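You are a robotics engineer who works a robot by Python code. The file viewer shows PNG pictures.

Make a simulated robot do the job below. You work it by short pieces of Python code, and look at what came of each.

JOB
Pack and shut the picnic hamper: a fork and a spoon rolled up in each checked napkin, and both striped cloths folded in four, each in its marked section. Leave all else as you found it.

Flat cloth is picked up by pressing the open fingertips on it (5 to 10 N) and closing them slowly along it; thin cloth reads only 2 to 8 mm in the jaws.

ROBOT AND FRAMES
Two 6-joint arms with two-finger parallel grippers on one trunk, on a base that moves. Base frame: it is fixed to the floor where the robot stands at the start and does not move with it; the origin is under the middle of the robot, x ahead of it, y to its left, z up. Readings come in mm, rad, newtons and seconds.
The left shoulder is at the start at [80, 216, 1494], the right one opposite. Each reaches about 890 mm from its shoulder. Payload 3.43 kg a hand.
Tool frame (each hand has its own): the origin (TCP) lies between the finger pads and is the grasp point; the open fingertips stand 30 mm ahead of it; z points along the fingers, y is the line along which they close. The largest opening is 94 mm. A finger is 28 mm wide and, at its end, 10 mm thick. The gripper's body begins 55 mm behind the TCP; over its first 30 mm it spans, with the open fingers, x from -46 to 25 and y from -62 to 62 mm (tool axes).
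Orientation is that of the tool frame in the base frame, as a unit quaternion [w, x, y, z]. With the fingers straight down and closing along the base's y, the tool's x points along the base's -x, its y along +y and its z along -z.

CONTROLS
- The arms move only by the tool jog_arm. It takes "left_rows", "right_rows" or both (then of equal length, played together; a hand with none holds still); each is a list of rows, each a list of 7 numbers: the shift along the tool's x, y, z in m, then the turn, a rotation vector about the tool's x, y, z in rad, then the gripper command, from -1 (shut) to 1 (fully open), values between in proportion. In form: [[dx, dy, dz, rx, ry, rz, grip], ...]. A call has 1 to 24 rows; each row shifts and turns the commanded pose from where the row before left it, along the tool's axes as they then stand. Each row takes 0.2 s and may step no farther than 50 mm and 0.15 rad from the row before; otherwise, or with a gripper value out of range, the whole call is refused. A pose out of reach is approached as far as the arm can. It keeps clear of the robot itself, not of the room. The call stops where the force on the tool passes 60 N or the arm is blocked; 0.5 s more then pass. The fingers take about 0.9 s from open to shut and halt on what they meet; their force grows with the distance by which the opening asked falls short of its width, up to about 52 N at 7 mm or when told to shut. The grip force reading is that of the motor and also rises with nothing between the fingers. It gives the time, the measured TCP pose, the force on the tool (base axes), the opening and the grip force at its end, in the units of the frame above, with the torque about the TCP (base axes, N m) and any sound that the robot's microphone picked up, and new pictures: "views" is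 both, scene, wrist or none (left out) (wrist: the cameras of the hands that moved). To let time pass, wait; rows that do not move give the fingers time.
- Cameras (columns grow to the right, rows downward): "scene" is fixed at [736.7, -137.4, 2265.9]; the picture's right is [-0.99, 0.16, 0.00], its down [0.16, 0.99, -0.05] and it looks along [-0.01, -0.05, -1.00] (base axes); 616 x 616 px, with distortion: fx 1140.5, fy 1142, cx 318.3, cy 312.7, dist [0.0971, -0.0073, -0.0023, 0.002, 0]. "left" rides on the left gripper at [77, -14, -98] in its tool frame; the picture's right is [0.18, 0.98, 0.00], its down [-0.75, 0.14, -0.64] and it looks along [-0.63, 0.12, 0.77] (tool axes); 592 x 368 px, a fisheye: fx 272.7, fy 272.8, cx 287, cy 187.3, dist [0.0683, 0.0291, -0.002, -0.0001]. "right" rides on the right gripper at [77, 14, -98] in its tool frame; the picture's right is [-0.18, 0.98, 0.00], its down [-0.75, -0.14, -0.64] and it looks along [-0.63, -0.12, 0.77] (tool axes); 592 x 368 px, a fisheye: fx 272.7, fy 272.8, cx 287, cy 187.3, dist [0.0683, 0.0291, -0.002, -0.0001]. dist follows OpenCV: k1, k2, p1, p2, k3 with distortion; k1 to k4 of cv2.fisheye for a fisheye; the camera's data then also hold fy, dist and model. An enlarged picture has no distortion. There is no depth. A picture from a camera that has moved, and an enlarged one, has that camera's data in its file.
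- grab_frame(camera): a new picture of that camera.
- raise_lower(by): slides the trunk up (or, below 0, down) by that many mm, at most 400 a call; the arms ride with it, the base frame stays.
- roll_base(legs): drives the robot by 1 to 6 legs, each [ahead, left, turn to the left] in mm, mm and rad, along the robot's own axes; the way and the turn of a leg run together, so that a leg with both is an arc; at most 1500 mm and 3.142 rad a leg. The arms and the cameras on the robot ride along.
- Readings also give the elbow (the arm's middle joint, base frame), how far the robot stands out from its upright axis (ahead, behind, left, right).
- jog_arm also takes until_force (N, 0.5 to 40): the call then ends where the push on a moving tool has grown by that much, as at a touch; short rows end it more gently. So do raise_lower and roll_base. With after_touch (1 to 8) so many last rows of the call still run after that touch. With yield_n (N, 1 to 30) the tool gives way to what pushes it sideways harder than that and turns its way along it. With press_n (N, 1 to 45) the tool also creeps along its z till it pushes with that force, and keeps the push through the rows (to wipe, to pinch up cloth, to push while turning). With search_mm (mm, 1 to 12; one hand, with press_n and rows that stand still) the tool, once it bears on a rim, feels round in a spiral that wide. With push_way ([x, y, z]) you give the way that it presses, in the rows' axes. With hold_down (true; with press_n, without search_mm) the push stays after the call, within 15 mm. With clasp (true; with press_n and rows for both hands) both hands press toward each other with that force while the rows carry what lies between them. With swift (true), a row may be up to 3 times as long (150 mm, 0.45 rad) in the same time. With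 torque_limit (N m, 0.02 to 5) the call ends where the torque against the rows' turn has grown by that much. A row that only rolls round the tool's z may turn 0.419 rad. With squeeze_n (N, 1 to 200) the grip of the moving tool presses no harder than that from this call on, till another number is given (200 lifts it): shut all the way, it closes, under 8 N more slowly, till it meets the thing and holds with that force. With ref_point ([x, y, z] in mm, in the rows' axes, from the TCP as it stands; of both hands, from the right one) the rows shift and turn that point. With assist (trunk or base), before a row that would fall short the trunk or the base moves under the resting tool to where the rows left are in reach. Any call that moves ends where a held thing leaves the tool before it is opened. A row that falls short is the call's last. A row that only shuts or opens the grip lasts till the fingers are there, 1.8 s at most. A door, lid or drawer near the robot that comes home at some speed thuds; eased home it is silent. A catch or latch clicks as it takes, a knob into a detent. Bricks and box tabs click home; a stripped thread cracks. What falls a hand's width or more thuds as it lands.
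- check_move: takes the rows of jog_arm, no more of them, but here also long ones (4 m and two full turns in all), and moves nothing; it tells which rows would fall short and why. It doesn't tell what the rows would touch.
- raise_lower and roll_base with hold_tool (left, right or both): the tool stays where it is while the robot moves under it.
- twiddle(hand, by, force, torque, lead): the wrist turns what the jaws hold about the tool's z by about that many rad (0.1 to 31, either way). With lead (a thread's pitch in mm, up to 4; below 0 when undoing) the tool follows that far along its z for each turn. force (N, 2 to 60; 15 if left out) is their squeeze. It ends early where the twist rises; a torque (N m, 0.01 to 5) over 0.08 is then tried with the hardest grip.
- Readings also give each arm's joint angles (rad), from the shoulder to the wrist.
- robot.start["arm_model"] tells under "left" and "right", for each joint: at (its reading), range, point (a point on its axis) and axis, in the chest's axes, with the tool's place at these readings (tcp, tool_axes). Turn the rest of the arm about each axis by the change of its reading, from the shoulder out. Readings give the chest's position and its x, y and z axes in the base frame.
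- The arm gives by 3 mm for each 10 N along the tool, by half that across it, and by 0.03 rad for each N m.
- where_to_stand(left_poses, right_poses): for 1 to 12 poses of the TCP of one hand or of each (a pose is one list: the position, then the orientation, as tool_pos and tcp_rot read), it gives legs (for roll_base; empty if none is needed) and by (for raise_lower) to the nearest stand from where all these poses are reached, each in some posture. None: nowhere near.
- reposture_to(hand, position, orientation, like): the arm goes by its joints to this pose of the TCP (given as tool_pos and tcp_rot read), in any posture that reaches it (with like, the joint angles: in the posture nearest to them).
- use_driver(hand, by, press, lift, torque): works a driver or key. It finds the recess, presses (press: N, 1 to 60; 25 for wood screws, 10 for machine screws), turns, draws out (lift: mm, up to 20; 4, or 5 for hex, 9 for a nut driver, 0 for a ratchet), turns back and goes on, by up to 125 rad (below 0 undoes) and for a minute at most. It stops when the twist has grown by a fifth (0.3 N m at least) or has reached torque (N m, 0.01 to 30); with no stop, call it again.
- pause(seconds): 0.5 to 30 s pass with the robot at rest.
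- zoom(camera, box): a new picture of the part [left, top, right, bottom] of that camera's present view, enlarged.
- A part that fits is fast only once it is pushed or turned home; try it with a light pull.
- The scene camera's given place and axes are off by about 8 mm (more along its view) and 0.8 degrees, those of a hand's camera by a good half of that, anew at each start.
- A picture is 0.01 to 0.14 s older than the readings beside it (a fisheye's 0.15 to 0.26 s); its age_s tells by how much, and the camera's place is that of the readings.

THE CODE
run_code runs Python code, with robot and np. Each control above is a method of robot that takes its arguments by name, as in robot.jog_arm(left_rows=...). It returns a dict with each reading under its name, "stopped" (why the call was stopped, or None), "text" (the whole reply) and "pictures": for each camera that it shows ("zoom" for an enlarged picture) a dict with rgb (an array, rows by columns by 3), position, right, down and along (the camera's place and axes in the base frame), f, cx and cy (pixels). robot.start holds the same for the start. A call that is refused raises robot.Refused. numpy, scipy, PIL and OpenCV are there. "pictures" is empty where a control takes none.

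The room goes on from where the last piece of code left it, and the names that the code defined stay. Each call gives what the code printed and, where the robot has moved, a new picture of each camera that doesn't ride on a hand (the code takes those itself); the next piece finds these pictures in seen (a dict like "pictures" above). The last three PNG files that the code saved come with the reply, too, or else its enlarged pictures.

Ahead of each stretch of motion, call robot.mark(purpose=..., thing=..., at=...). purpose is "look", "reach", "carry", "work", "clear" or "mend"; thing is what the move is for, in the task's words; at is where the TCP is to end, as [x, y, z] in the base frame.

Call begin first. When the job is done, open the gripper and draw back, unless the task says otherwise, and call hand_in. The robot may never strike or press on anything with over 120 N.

Request:
begin()

```text
The code runs in /workdir/runs/start0.
t: 0.0
left_tool_pos: [643.6, 113.3, 1146.4]
left_tcp_rot: [0.001, 0.001, 1.0, -0.001]
left_wrist_force: [0.0, 0.0, 0.0]
left_torque: [0.0, 0.0, 0.0]
left_gripper_width: 94.1
left_grasp_force: 0.1
left_joint angles: [-0.18, 0.726, 0.0, 1.278, 0.002, -2.0, 0.178]
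left_elbow: [344.0, 168.0, 1247.0]
right_tool_pos: [355.2, -292.9, 1000.9]
right_tcp_rot: [0.0, 0.001, 1.0, 0.0]
right_wrist_force: [0.0, 0.0, 0.0]
right_torque: [0.0, 0.0, 0.0]
right_gripper_width: 94.1
right_grasp_force: 0.1
right_joint angles: [0.272, -0.173, 0.0, 2.082, -0.002, -1.909, -0.272]
right_elbow: [55.0, -209.0, 1131.0]
trunk travel left (down, up): [-825.0, 15.0]
robot x, y, heading: [-1.1, -1.9, -0.003]
stands out: [690.0, 380.0, 370.0, 360.0]
chest position: [0.3, -0.1, 1498.9]
chest axes: [[1.0, 0.0, -0.0002], [0.0, 1.0, 0.0], [0.0002, 0.0, 1.0]]
at 0 s; pictures: scene
```

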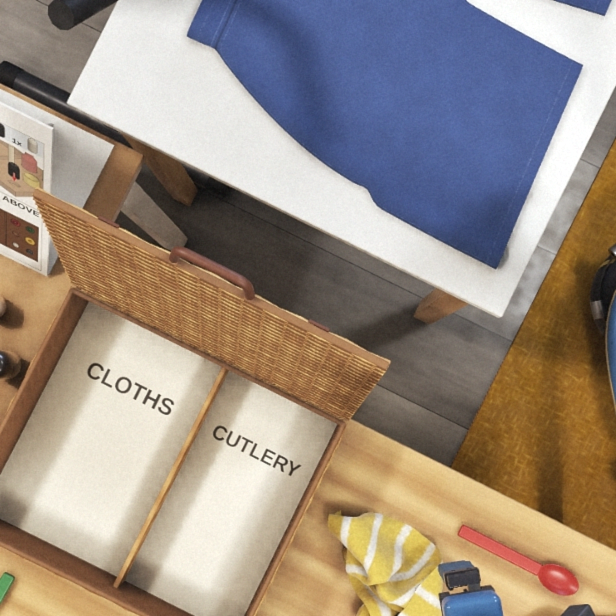

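```python
import json, cv2
from PIL import Image
print({k:v for k,v in robot.start.items() if k not in ('pictures','text')})
def save(pic,name,scale=1):
    im=Image.fromarray(pic['rgb'])
    if scale!=1: im=im.resize((int(im.width*scale),int(im.height*scale)),Image.LANCZOS)
    im.save(name)
for c in ['scene','left','right']:
    r=robot.grab_frame(camera=c)
    p=r['pictures'][c]
    print(c,{k:v for k,v in p.items() if k!='rgb'})
    save(p,c+'.png',2)
```

```text
{'stopped': None, 't': 0.0, 'left_tool_pos': [643.6, 113.3, 1146.4], 'left_tcp_rot': [0.001, 0.001, 1.0, -0.001], 'left_wrist_force': [0.0, 0.0, 0.0], 'left_torque': [0.0, 0.0, 0.0], 'left_gripper_width': 94.1, 'left_grasp_force': 0.1, 'left_joint angles': [-0.18, 0.726, 0.0, 1.278, 0.002, -2.0, 0.178], 'left_elbow': [344.0, 168.0, 1247.0], 'right_tool_pos': [355.2, -292.9, 1000.9], 'right_tcp_rot': [0.0, 0.001, 1.0, 0.0], 'right_wrist_force': [0.0, 0.0, 0.0], 'right_torque': [0.0, 0.0, 0.0], 'right_gripper_width': 94.1, 'right_grasp_force': 0.1, 'right_joint angles': [0.272, -0.173, 0.0, 2.082, -0.002, -1.909, -0.272], 'right_elbow': [55.0, -209.0, 1131.0], 'trunk travel left (down, up)': [-825.0, 15.0], 'robot x, y, heading': [-1.1, -1.9, -0.003], 'stands out': [690.0, 380.0, 370.0, 360.0], 'chest position': [0.3, -0.1, 1498.9], 'chest axes': [[1.0, 0.0, -0.0002], [0.0, 1.0, 0.0], [0.0002, 0.0, 1.0]], 'arm_model': {'left': {'at': [-0.17907, 0.72553, 0.0, 1.27706, 0.00157, -2.00032, 0.17837], 'range': [[-1.8675, 1.8675], [-1.15192, 2.16421], [0.0, 0.0], [0.03491, 2.56563], [-2.86234, 2.86234], [-2.00713, 2.00713], [-3.00197, 3.00197]], 'point': [[79.6, 215.7, 97.1], [79.7, 215.7, -4.8], [150.7, 202.8, -86.1], [343.6, 167.9, -251.3], [449.7, 148.7, -242.4], [642.6, 113.8, -152.0], [642.8, 113.6, -222.0]], 'axis':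 [[-0.0002, 0.0, 1.0], [-0.1782, -0.984, 0.0], [0.0, 0.0, 0.0], [-0.1782, -0.984, 0.0], [-0.8936, 0.1618, -0.4187], [-0.1788, -0.9839, 0.0015], [-0.0021, 0.0019, 1.0]], 'slides': [False, False, False, False, False, False, False], 'tcp': [643.1, 113.4, -357.0], 'tool_axes': [[-1.0, 0.0014, -0.0021], [0.0014, 1.0, -0.0019], [0.0021, -0.0019, -1.0]]}, 'right': {'at': [0.27314, -0.17349, 0.0, 2.0827, -0.00105, -1.90939, -0.27157], 'range': [[-1.8675, 1.8675], [-1.15192, 2.16421], [0.0, 0.0], [0.03491, 2.56563], [-2.86234, 2.86234], [-2.00713, 2.00713], [-3.00197, 3.00197]], 'point': [[79.6, -215.6, 97.1], [79.7, -215.6, -4.8], [61.6, -210.5, -111.9], [54.6, -208.5, -368.2], [158.7, -237.7, -369.3], [354.9, -292.7, -297.6], [354.8, -292.7, -367.6]], 'axis': [[0.0002, 0.0, -1.0], [-0.2697, -0.9629, 0.0], [0.0, 0.0, 0.0], [-0.2697, -0.9629, 0.0], [0.9083, -0.2544, 0.3321], [-0.2701, -0.9628, 0.0009], [-0.0003, -0.0009, -1.0]], 'slides': [False, False, False, False, False, False, False], 'tcp': [354.8, -292.8, -502.6], 'tool_axes': [[-1.0, 0.002, 0.0003], [0.002, 1.0, -0.0009], [-0.0003, -0.0009, -1.0]]}}}
scene {'position': array([ 736.7, -137.4, 2265.9]), 'right': array([-0.9876,  0.1572,  0.    ]), 'down': array([ 0.157 ,  0.9861, -0.0544]), 'along': array([-0.0085, -0.0537, -0.9985]), 'f': 1140.5, 'cx': 318.3, 'cy': 312.7, 'fy': 1142.0, 'dist': array([ 0.0971, -0.0073, -0.0023,  0.002 ,  0.    ]), 'model': 'radial', 'age_s': 0.03}
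left {'position': array([ 566.9,   99.5, 1243.5]), 'right': array([-0.1813,  0.9835, -0.0016]), 'down': array([0.7541, 0.1401, 0.6417]), 'along': array([ 0.6313,  0.1151, -0.767 ]), 'f': 272.7, 'cx': 287.0, 'cy': 187.3, 'fy': 272.8, 'dist': array([ 0.0683,  0.0291, -0.002 , -0.0001]), 'model': 'fisheye', 'age_s': 0.245}
right {'position': array([ 276.9, -277.5, 1099.2]), 'right': array([ 0.1875,  0.9822, -0.0012]), 'down': array([ 0.7547, -0.1433,  0.6402]), 'along': array([ 0.6287, -0.121 , -0.7682]), 'f': 272.7, 'cx': 287.0, 'cy': 187.3, 'fy': 272.8, 'dist': array([ 0.0683,  0.0291, -0.002 , -0.0001]), 'model': 'fisheye', 'age_s': 0.252}
at 0 s; pictures: scene.png, left.png, right.png
```

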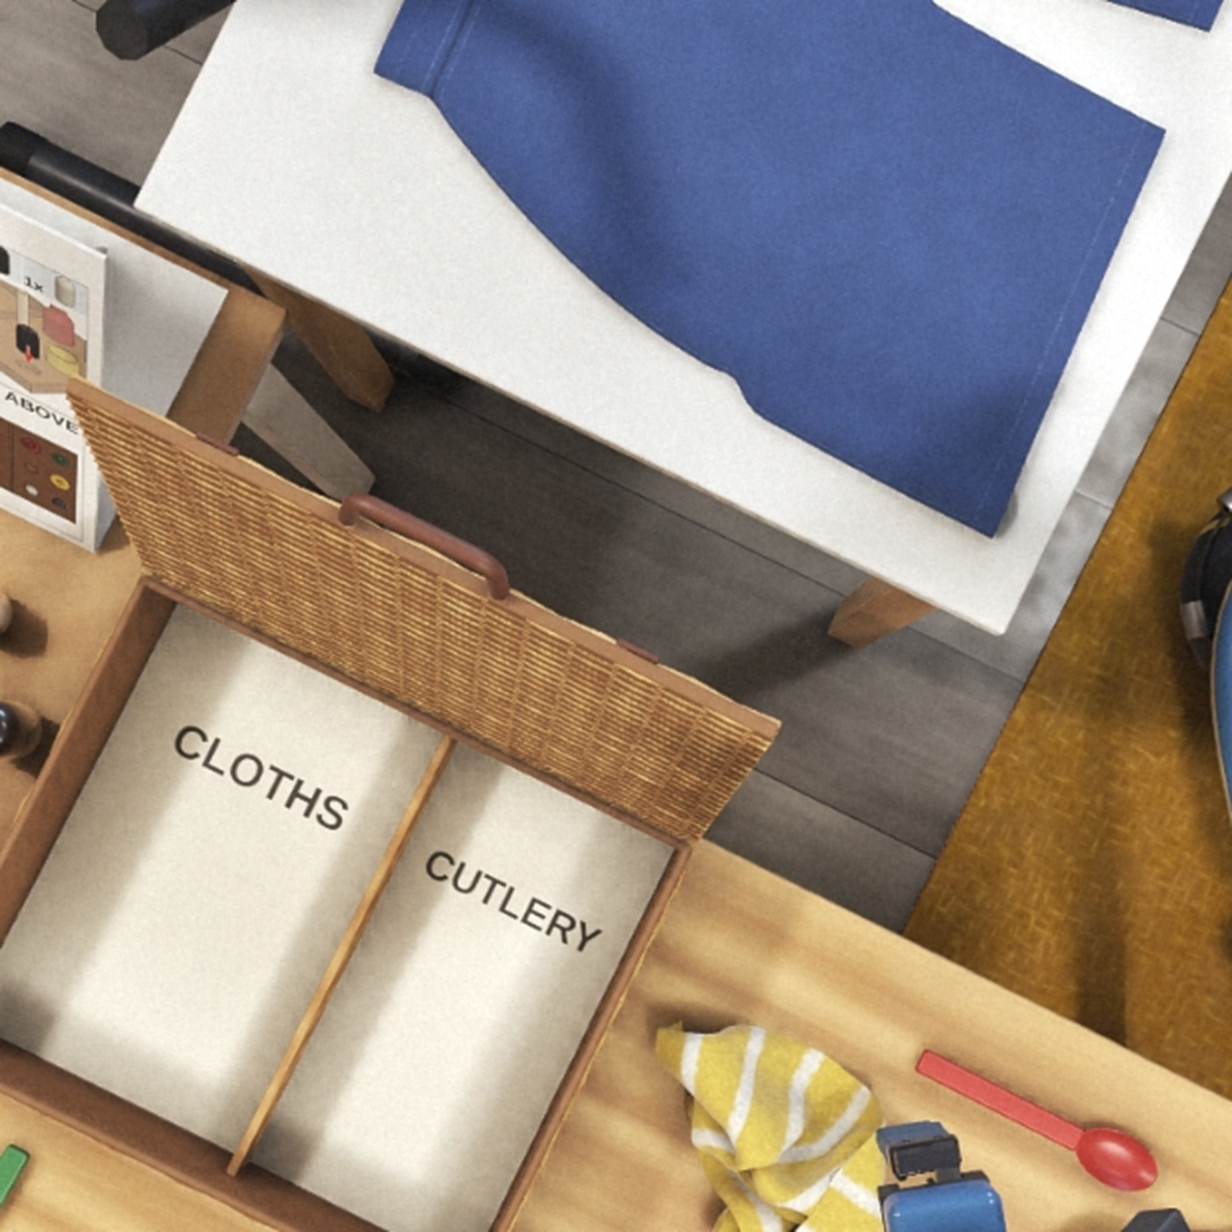

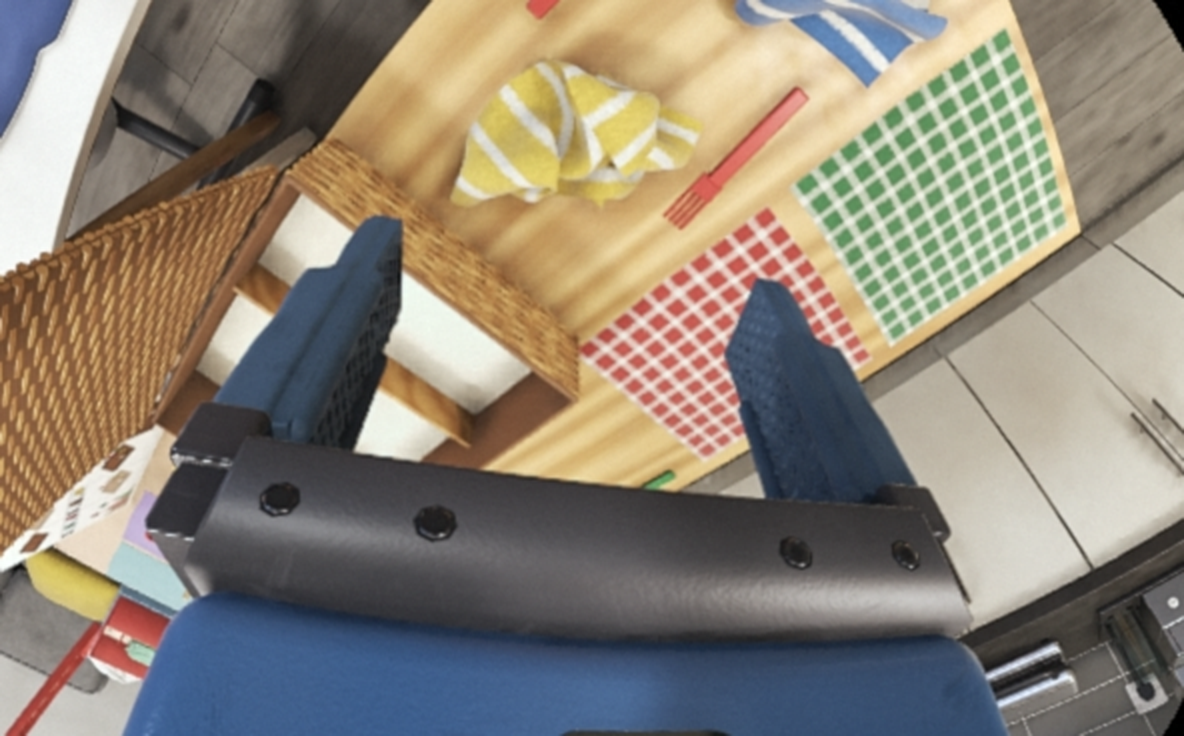

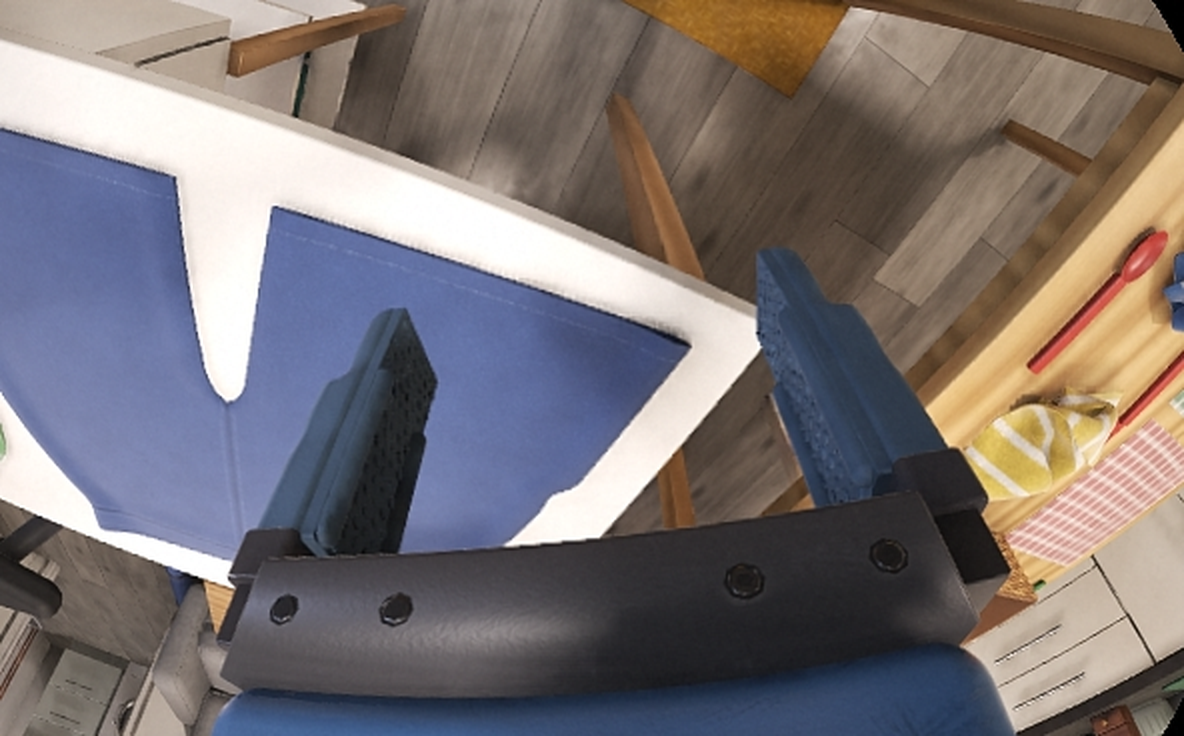

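```python
from scipy.spatial.transform import Rotation as Rot
def ray(p,u,v):
    K=np.array([[p['f'],0,p['cx']],[0,p.get('fy',p['f']),p['cy']],[0,0,1.]])
    pt=np.array([[[u,v]]],float)
    m=p.get('model',None); d=p.get('dist',None)
    if m=='fisheye':
        xd=(u-K[0,2])/K[0,0]; yd=(v-K[1,2])/K[1,1]; rd=np.hypot(xd,yd); th=rd
        for i in range(30):
            f=th*(1+d[0]*th**2+d[1]*th**4+d[2]*th**6+d[3]*th**8)-rd
            df=1+3*d[0]*th**2+5*d[1]*th**4+7*d[2]*th**6+9*d[3]*th**8
            th-=f/df
        s=np.sin(th)/max(rd,1e-9); c=np.array([xd*s,yd*s,np.cos(th)])
    elif d is not None and np.any(d):
        x,y=cv2.undistortPoints(pt,K,np.array(d))[0,0]; c=np.array([x,y,1])
    else:
        c=np.array([(u-K[0,2])/K[0,0],(v-K[1,2])/K[1,1],1])
    w=c[0]*np.array(p['right'])+c[1]*np.array(p['down'])+c[2]*np.array(p['along'])
    return np.array(p['position'],float), w/np.linalg.norm(w)
def onz(p,u,v,z):
    o,d=ray(p,u,v); return o+d*(z-o[2])/d[2]
def proj(p,P):
    P=np.asarray(P,float); q=P-np.array(p['position'])
    x=q@np.array(p['right']); y=q@np.array(p['down']); z=q@np.array(p['along'])
    m=p.get('model',None); d=p.get('dist',None)
    if m=='fisheye':
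        r=np.hypot(x,y); th=np.arctan2(r,z); rd=th*(1+d[0]*th**2+d[1]*th**4+d[2]*th**6+d[3]*th**8)
        a=x/np.maximum(r,1e-9)*rd; b=y/np.maximum(r,1e-9)*rd
    else:
        a=x/z; b=y/z
        if d is not None and np.any(d):
            r2=a*a+b*b; k=1+d[0]*r2+d[1]*r2**2+d[4]*r2**3
            a,b=a*k+2*d[2]*a*b+d[3]*(r2+2*a*a), b*k+d[2]*(r2+2*b*b)+2*d[3]*a*b
    return np.stack([p['cx']+p['f']*a,p['cy']+p.get('fy',p['f'])*b],-1)
def tri(*obs):
    A=np.zeros((3,3));b=np.zeros(3);rs=[]
    for p,u,v in obs:
        o,d=ray(p,u,v);M=np.eye(3)-np.outer(d,d);A+=M;b+=M@o;rs.append((o,d))
    X=np.linalg.solve(A,b)
    return X.round(1),[round(float(np.linalg.norm(np.cross(X-o,d))),1) for o,d in rs]
def grab(c): return robot.grab_frame(camera=c)['pictures'][c]
S0=grab('scene');L0=grab('left');R0=grab('right')
print('spoon handle end',tri((S0,462,530),(R0,517,184),(L0,268,7)))
print('spoon tip',tri((S0,578,586),(R0,583,116)))
print('hamper back corner rim',tri((S0,346,422),(L0,144,88)))
print('white table corner',tri((S0,501,317),(R0,385,157)))
print('shorts corner',tri((S0,497,268),(R0,345,173)))
print('yellow corner',tri((S0,329,520),(L0,226,101)))
def ortho(p,z,x0,x1,y0,y1,s=1.0):
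    # picture with x up, y left
    xs=np.arange(x1,x0,-1/s); ys=np.arange(y1,y0,-1/s)
    X,Y=np.meshgrid(xs,ys,indexing='ij')
    uv=proj(p,np.stack([X,Y,np.full_like(X,z)],-1)).astype(np.float32)
    return cv2.remap(p['rgb'],uv[...,0],uv[...,1],cv2.INTER_CUBIC)
for c,b in [('left',[200,0,592,260]),('right',[420,0,592,368])]:
    r=robot.zoom(camera=c,box=b); p=r['pictures']['zoom']; print(p['rgb'].shape,{k:v for k,v in p.items() if k!='rgb'}); save(p,'z'+c+'.png')
```

```text
spoon handle end (array([593.5,  78.2, 794.3]), [9.6, 5.6, 4.4])
spoon tip (array([462.4, 170.9, 796.5]), [8.3, 8.3])
hamper back corner rim (array([713. , -76.5, 894.8]), [0.2, 0.2])
white table corner (array([ 494.9, -178.6,  796.6]), [5.0, 5.0])
shorts corner (array([ 493. , -239.5,  822.4]), [4.3, 4.3])
yellow corner (array([748.7,  37.2, 833.7]), [5.9, 5.9])
(592, 592, 3) {'position': array([ 566.9,   99.5, 1243.5]), 'right': array([-0.1813,  0.9835, -0.0016]), 'down': array([0.7541, 0.1401, 0.6417]), 'along': array([ 0.6313,  0.1151, -0.767 ]), 'f': 233.1, 'cx': 91.9, 'cy': 499.7, 'age_s': 0.245}
(592, 592, 3) {'position': array([ 276.9, -277.5, 1099.2]), 'right': array([ 0.1875,  0.9822, -0.0012]), 'down': array([ 0.7547, -0.1433,  0.6402]), 'along': array([ 0.6287, -0.121 , -0.7682]), 'f': 138.0, 'cx': 295.8, 'cy': 295.8, 'age_s': 0.252}
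at 0 s; pictures: zleft.png, zright.png
```

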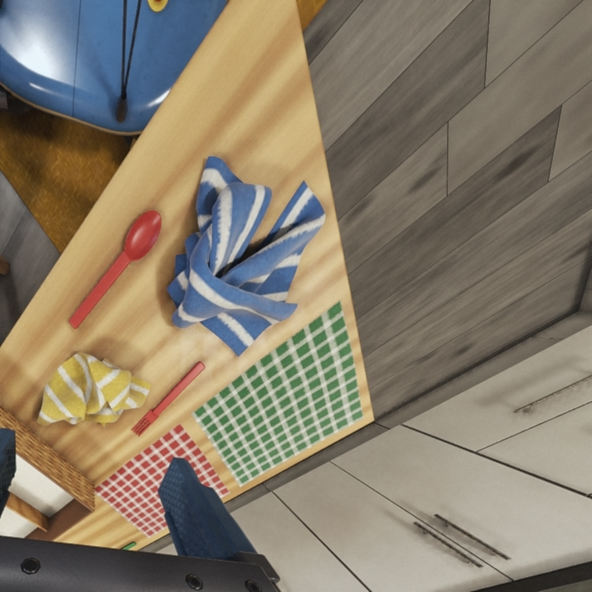

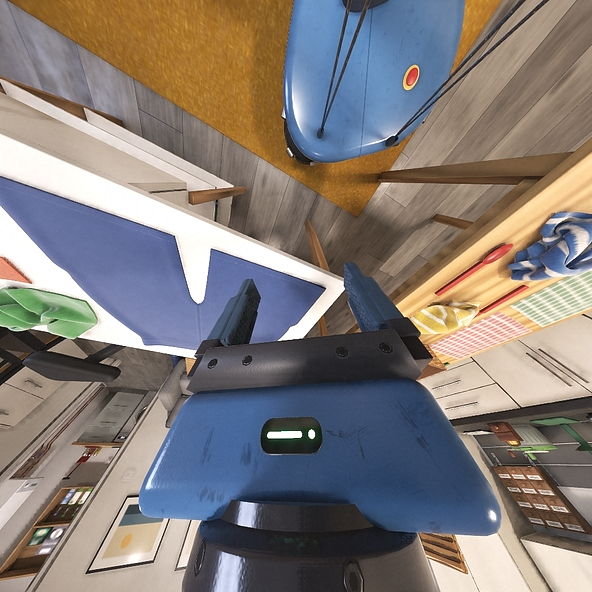

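```python
from PIL import ImageDraw
def ortho(p,z,x0,x1,y0,y1,s=1.0,grid=100,name=None):
    xs=np.arange(x1,x0,-1/s); ys=np.arange(y1,y0,-1/s)
    X,Y=np.meshgrid(xs,ys,indexing='ij')
    P=np.stack([X,Y,np.full_like(X,z)],-1)
    uv=proj(p,P).astype(np.float32)
    if p.get('model')!='fisheye':
        bad=((P-np.array(p['position']))@np.array(p['along']))<=1
        uv[bad]=-100
    im=cv2.remap(p['rgb'],uv[...,0],uv[...,1],cv2.INTER_CUBIC)
    I=Image.fromarray(im)
    if grid:
        d=ImageDraw.Draw(I)
        for x in np.arange(np.ceil(x0/grid)*grid,x1,grid):
            r=(x1-x)*s; d.line([(0,r),(12,r)],fill=(255,0,255)); d.text((14,r-5),str(int(x)),fill=(255,0,255))
            for y in np.arange(np.ceil(y0/grid)*grid,y1,grid):
                c=(y1-y)*s; d.line([(c-3,r),(c+3,r)],fill=(255,0,255)); d.line([(c,r-3),(c,r+3)],fill=(255,0,255))
        for y in np.arange(np.ceil(y0/grid)*grid,y1,grid):
            c=(y1-y)*s; d.text((c-10,2),str(int(y)),fill=(255,0,255))
    if name: I.save(name)
    return I
ZL=robot.zoom(camera='left',box=[200,0,592,260])['pictures']['zoom']
ortho(L0,797,100,1400,-400,900,0.8,name='a.png')
ortho(ZL,797,0,1400,-400,1000,0.8,name='b.png')
ortho(S0,797,100,1400,-400,900,0.8,name='c.png')
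```

```text
at 0 s; pictures: a.png, b.png, c.png
```

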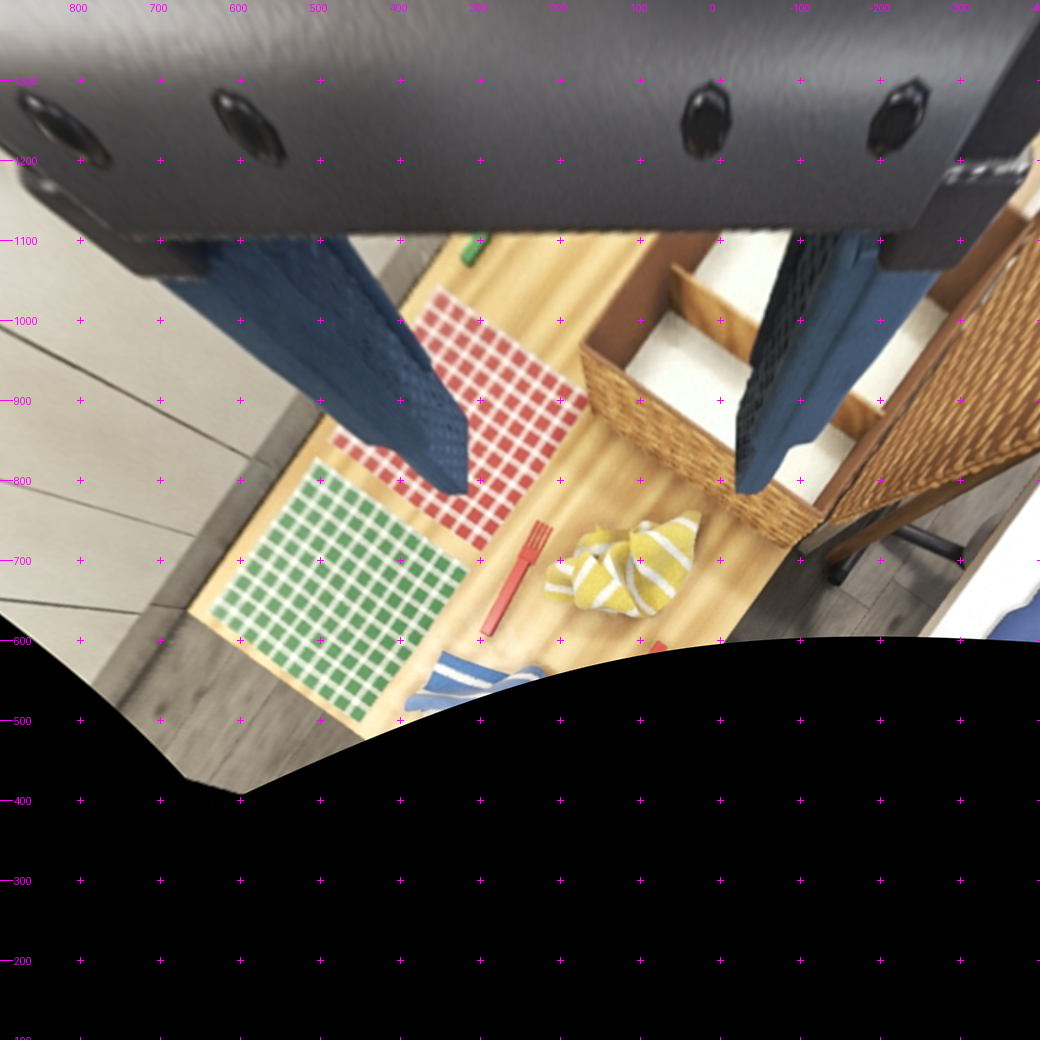

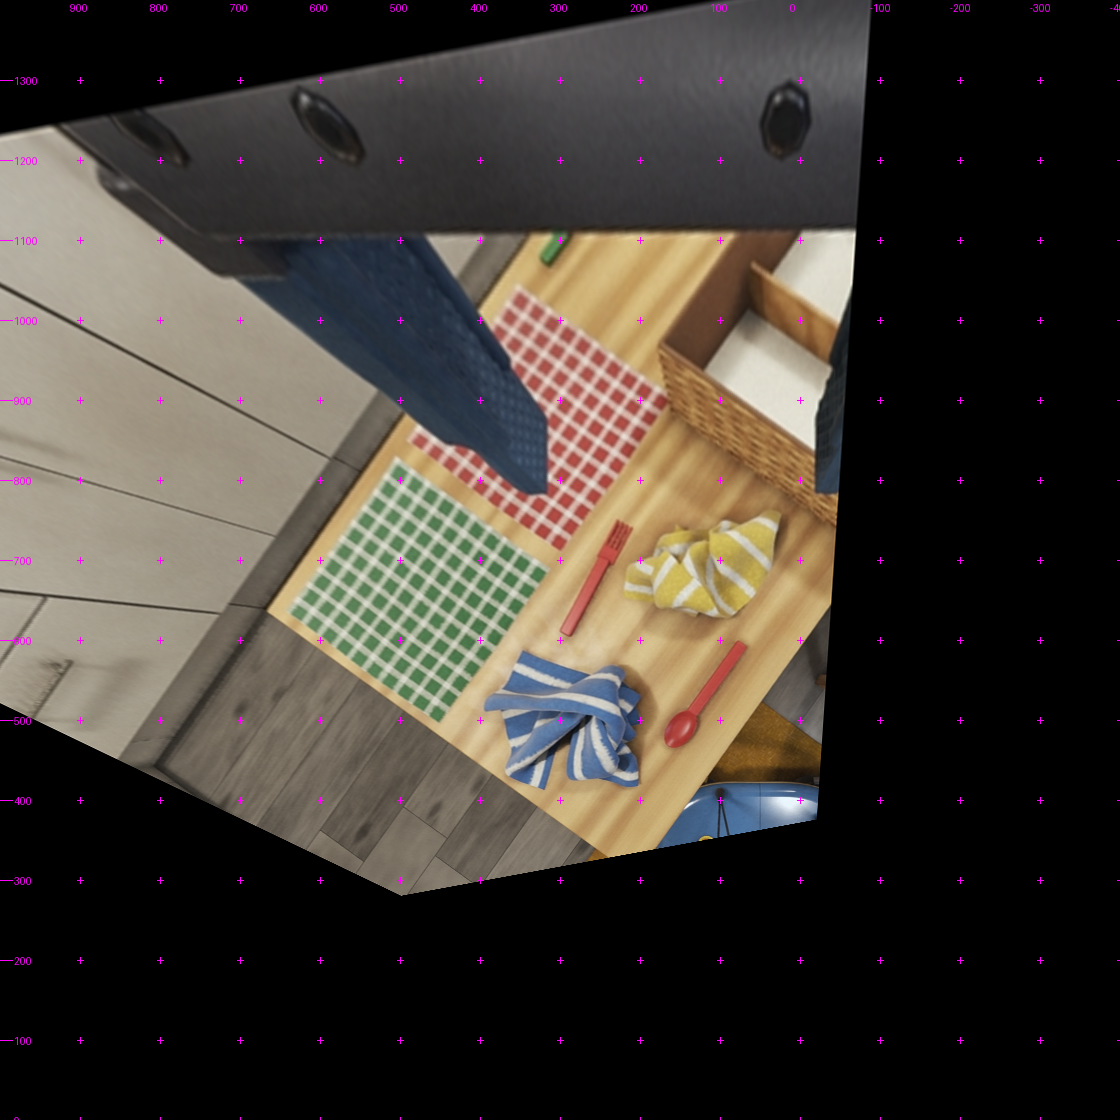

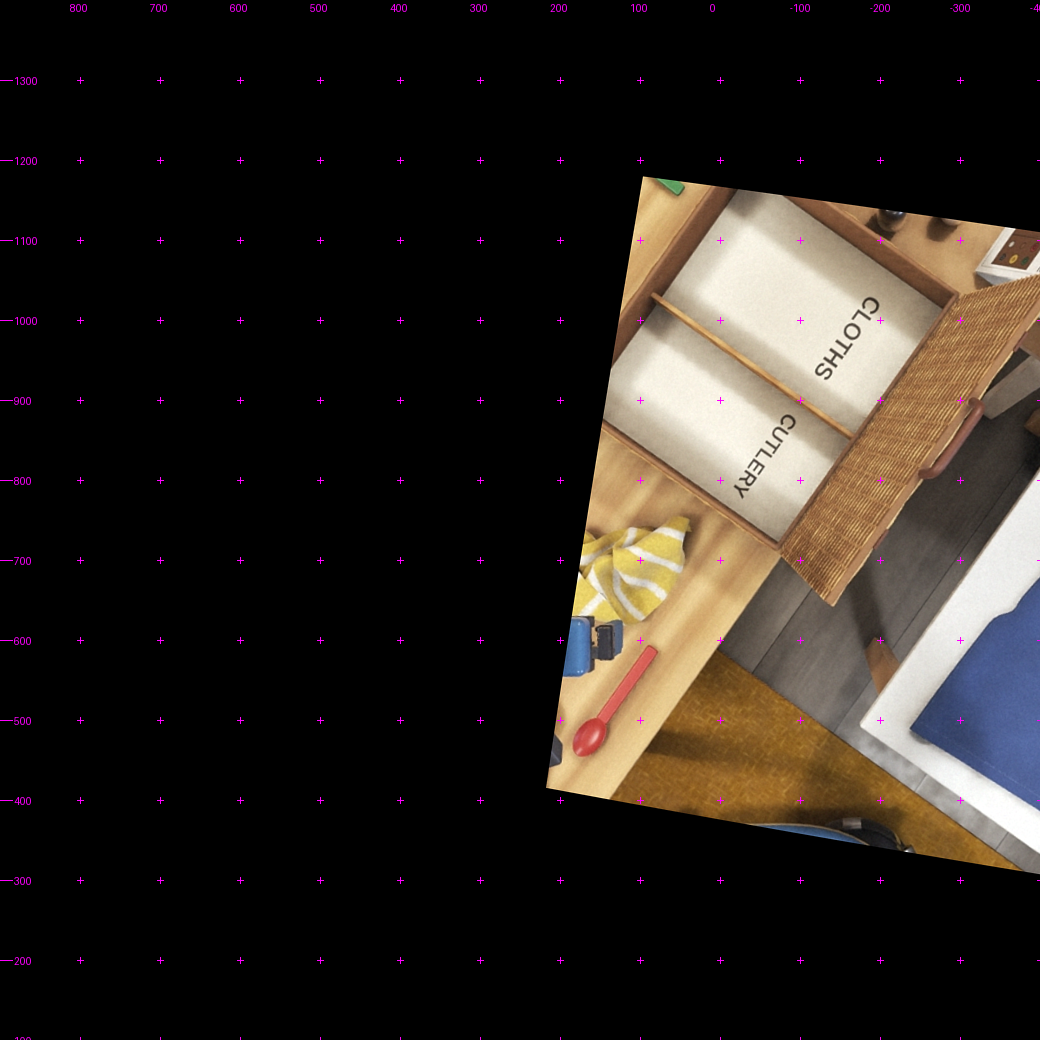

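```python
def zoom(c,b,name=None,scale=1):
    p=robot.zoom(camera=c,box=list(map(int,b)))['pictures']['zoom']
    if name: save(p,name,scale)
    return p
Z1=zoom('left',[0,0,592,368],'a.png',2)
Z2=zoom('left',[400,0,592,368],'b.png',2)
Z3=zoom('right',[300,0,592,200],'c.png',2)
for Z in (Z1,Z2,Z3): print({k:v for k,v in Z.items() if k!='rgb'})
```

```text
{'position': array([ 566.9,   99.5, 1243.5]), 'right': array([-0.1813,  0.9835, -0.0016]), 'down': array([0.7541, 0.1401, 0.6417]), 'along': array([ 0.6313,  0.1151, -0.767 ]), 'f': 138.0, 'cx': 295.8, 'cy': 295.8, 'age_s': 0.245}
{'position': array([ 566.9,   99.5, 1243.5]), 'right': array([-0.1813,  0.9835, -0.0016]), 'down': array([0.7541, 0.1401, 0.6417]), 'along': array([ 0.6313,  0.1151, -0.767 ]), 'f': 138.0, 'cx': 295.8, 'cy': 295.8, 'age_s': 0.245}
{'position': array([ 276.9, -277.5, 1099.2]), 'right': array([ 0.1875,  0.9822, -0.0012]), 'down': array([ 0.7547, -0.1433,  0.6402]), 'along': array([ 0.6287, -0.121 , -0.7682]), 'f': 267.6, 'cx': 17.9, 'cy': 573.7, 'age_s': 0.252}
at 0 s; pictures: a.png, b.png, c.png
```

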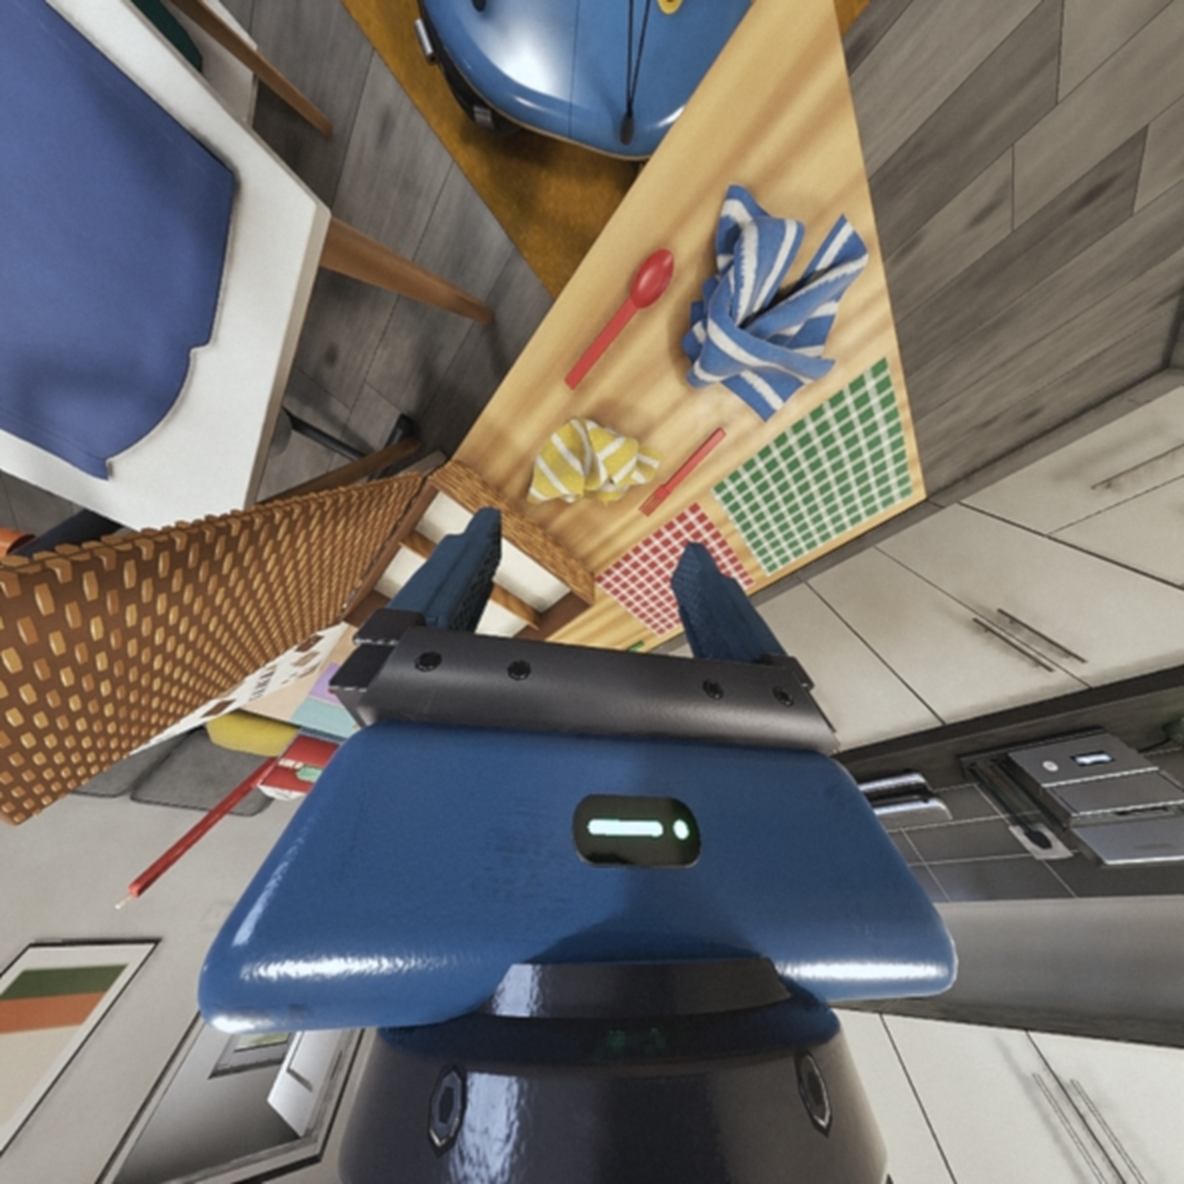

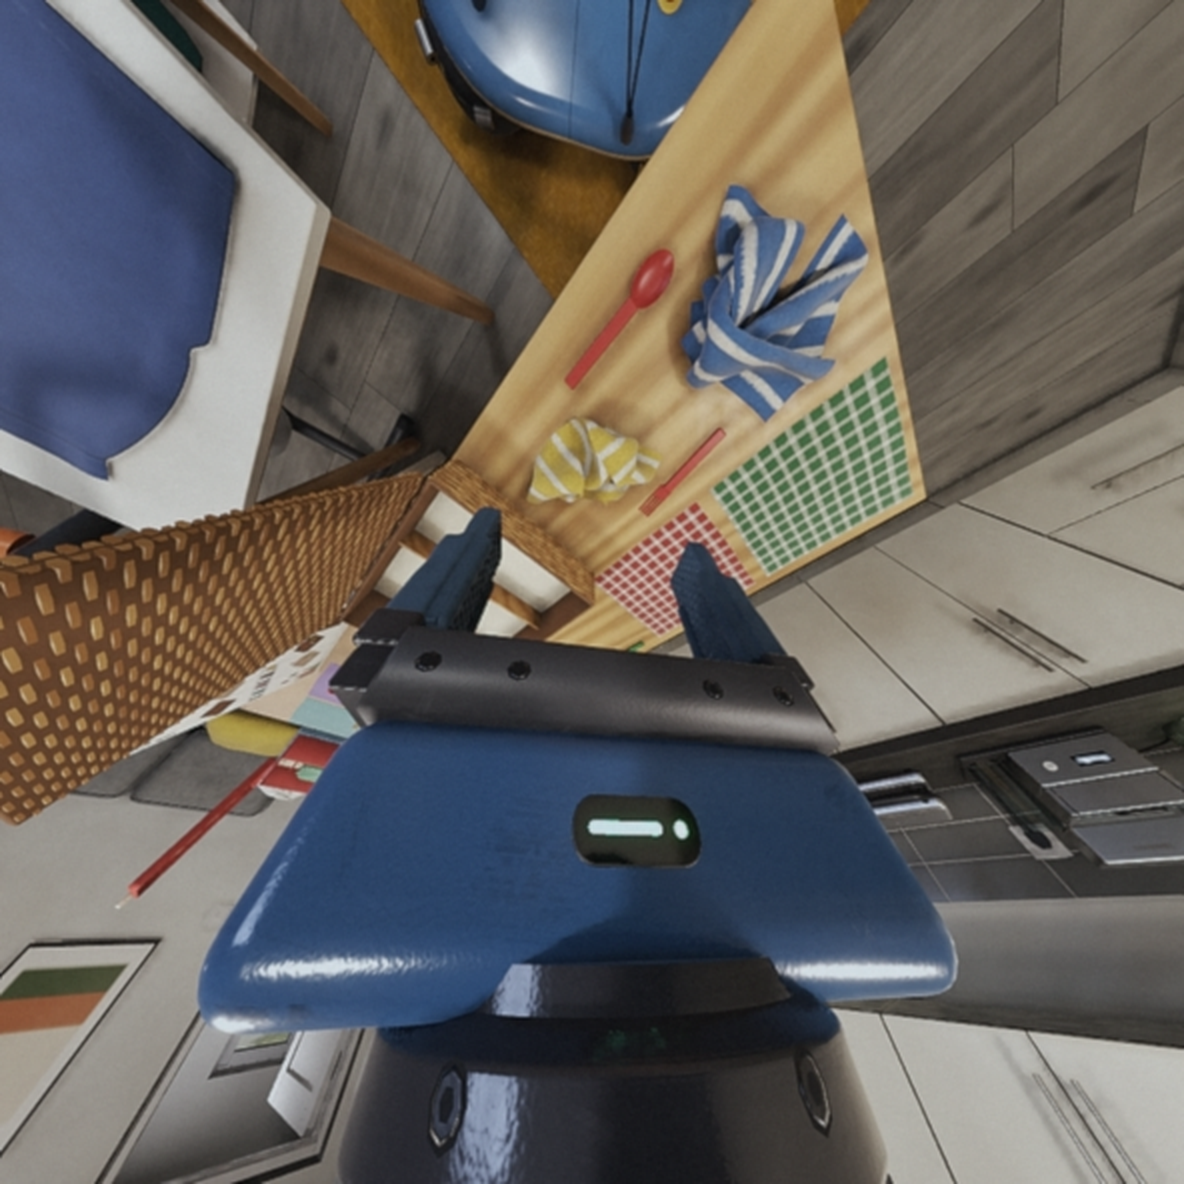

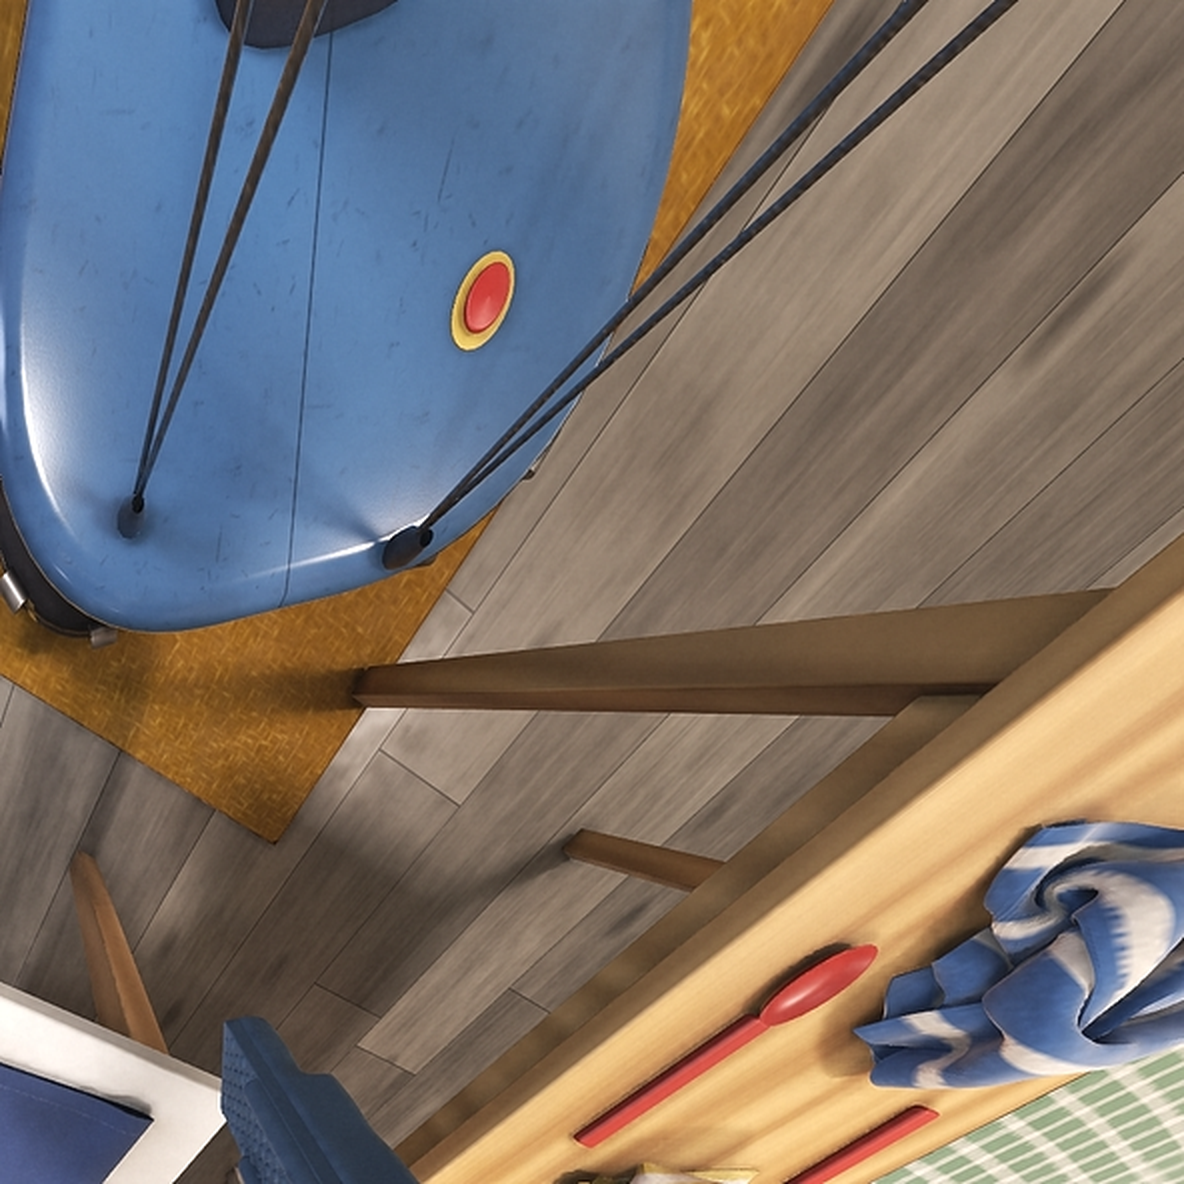

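```python
ortho(Z1,0,-800,2400,-800,2600,0.33,grid=200,name='a.png')
ZR=zoom('right',[0,0,592,368])
ortho(ZR,0,-1200,2000,-1200,2200,0.33,grid=200,name='b.png')
ortho(Z1,797,0,1600,-600,1000,0.7,name='c.png')
```

```text
at 0 s; pictures: a.png, b.png, c.png
```

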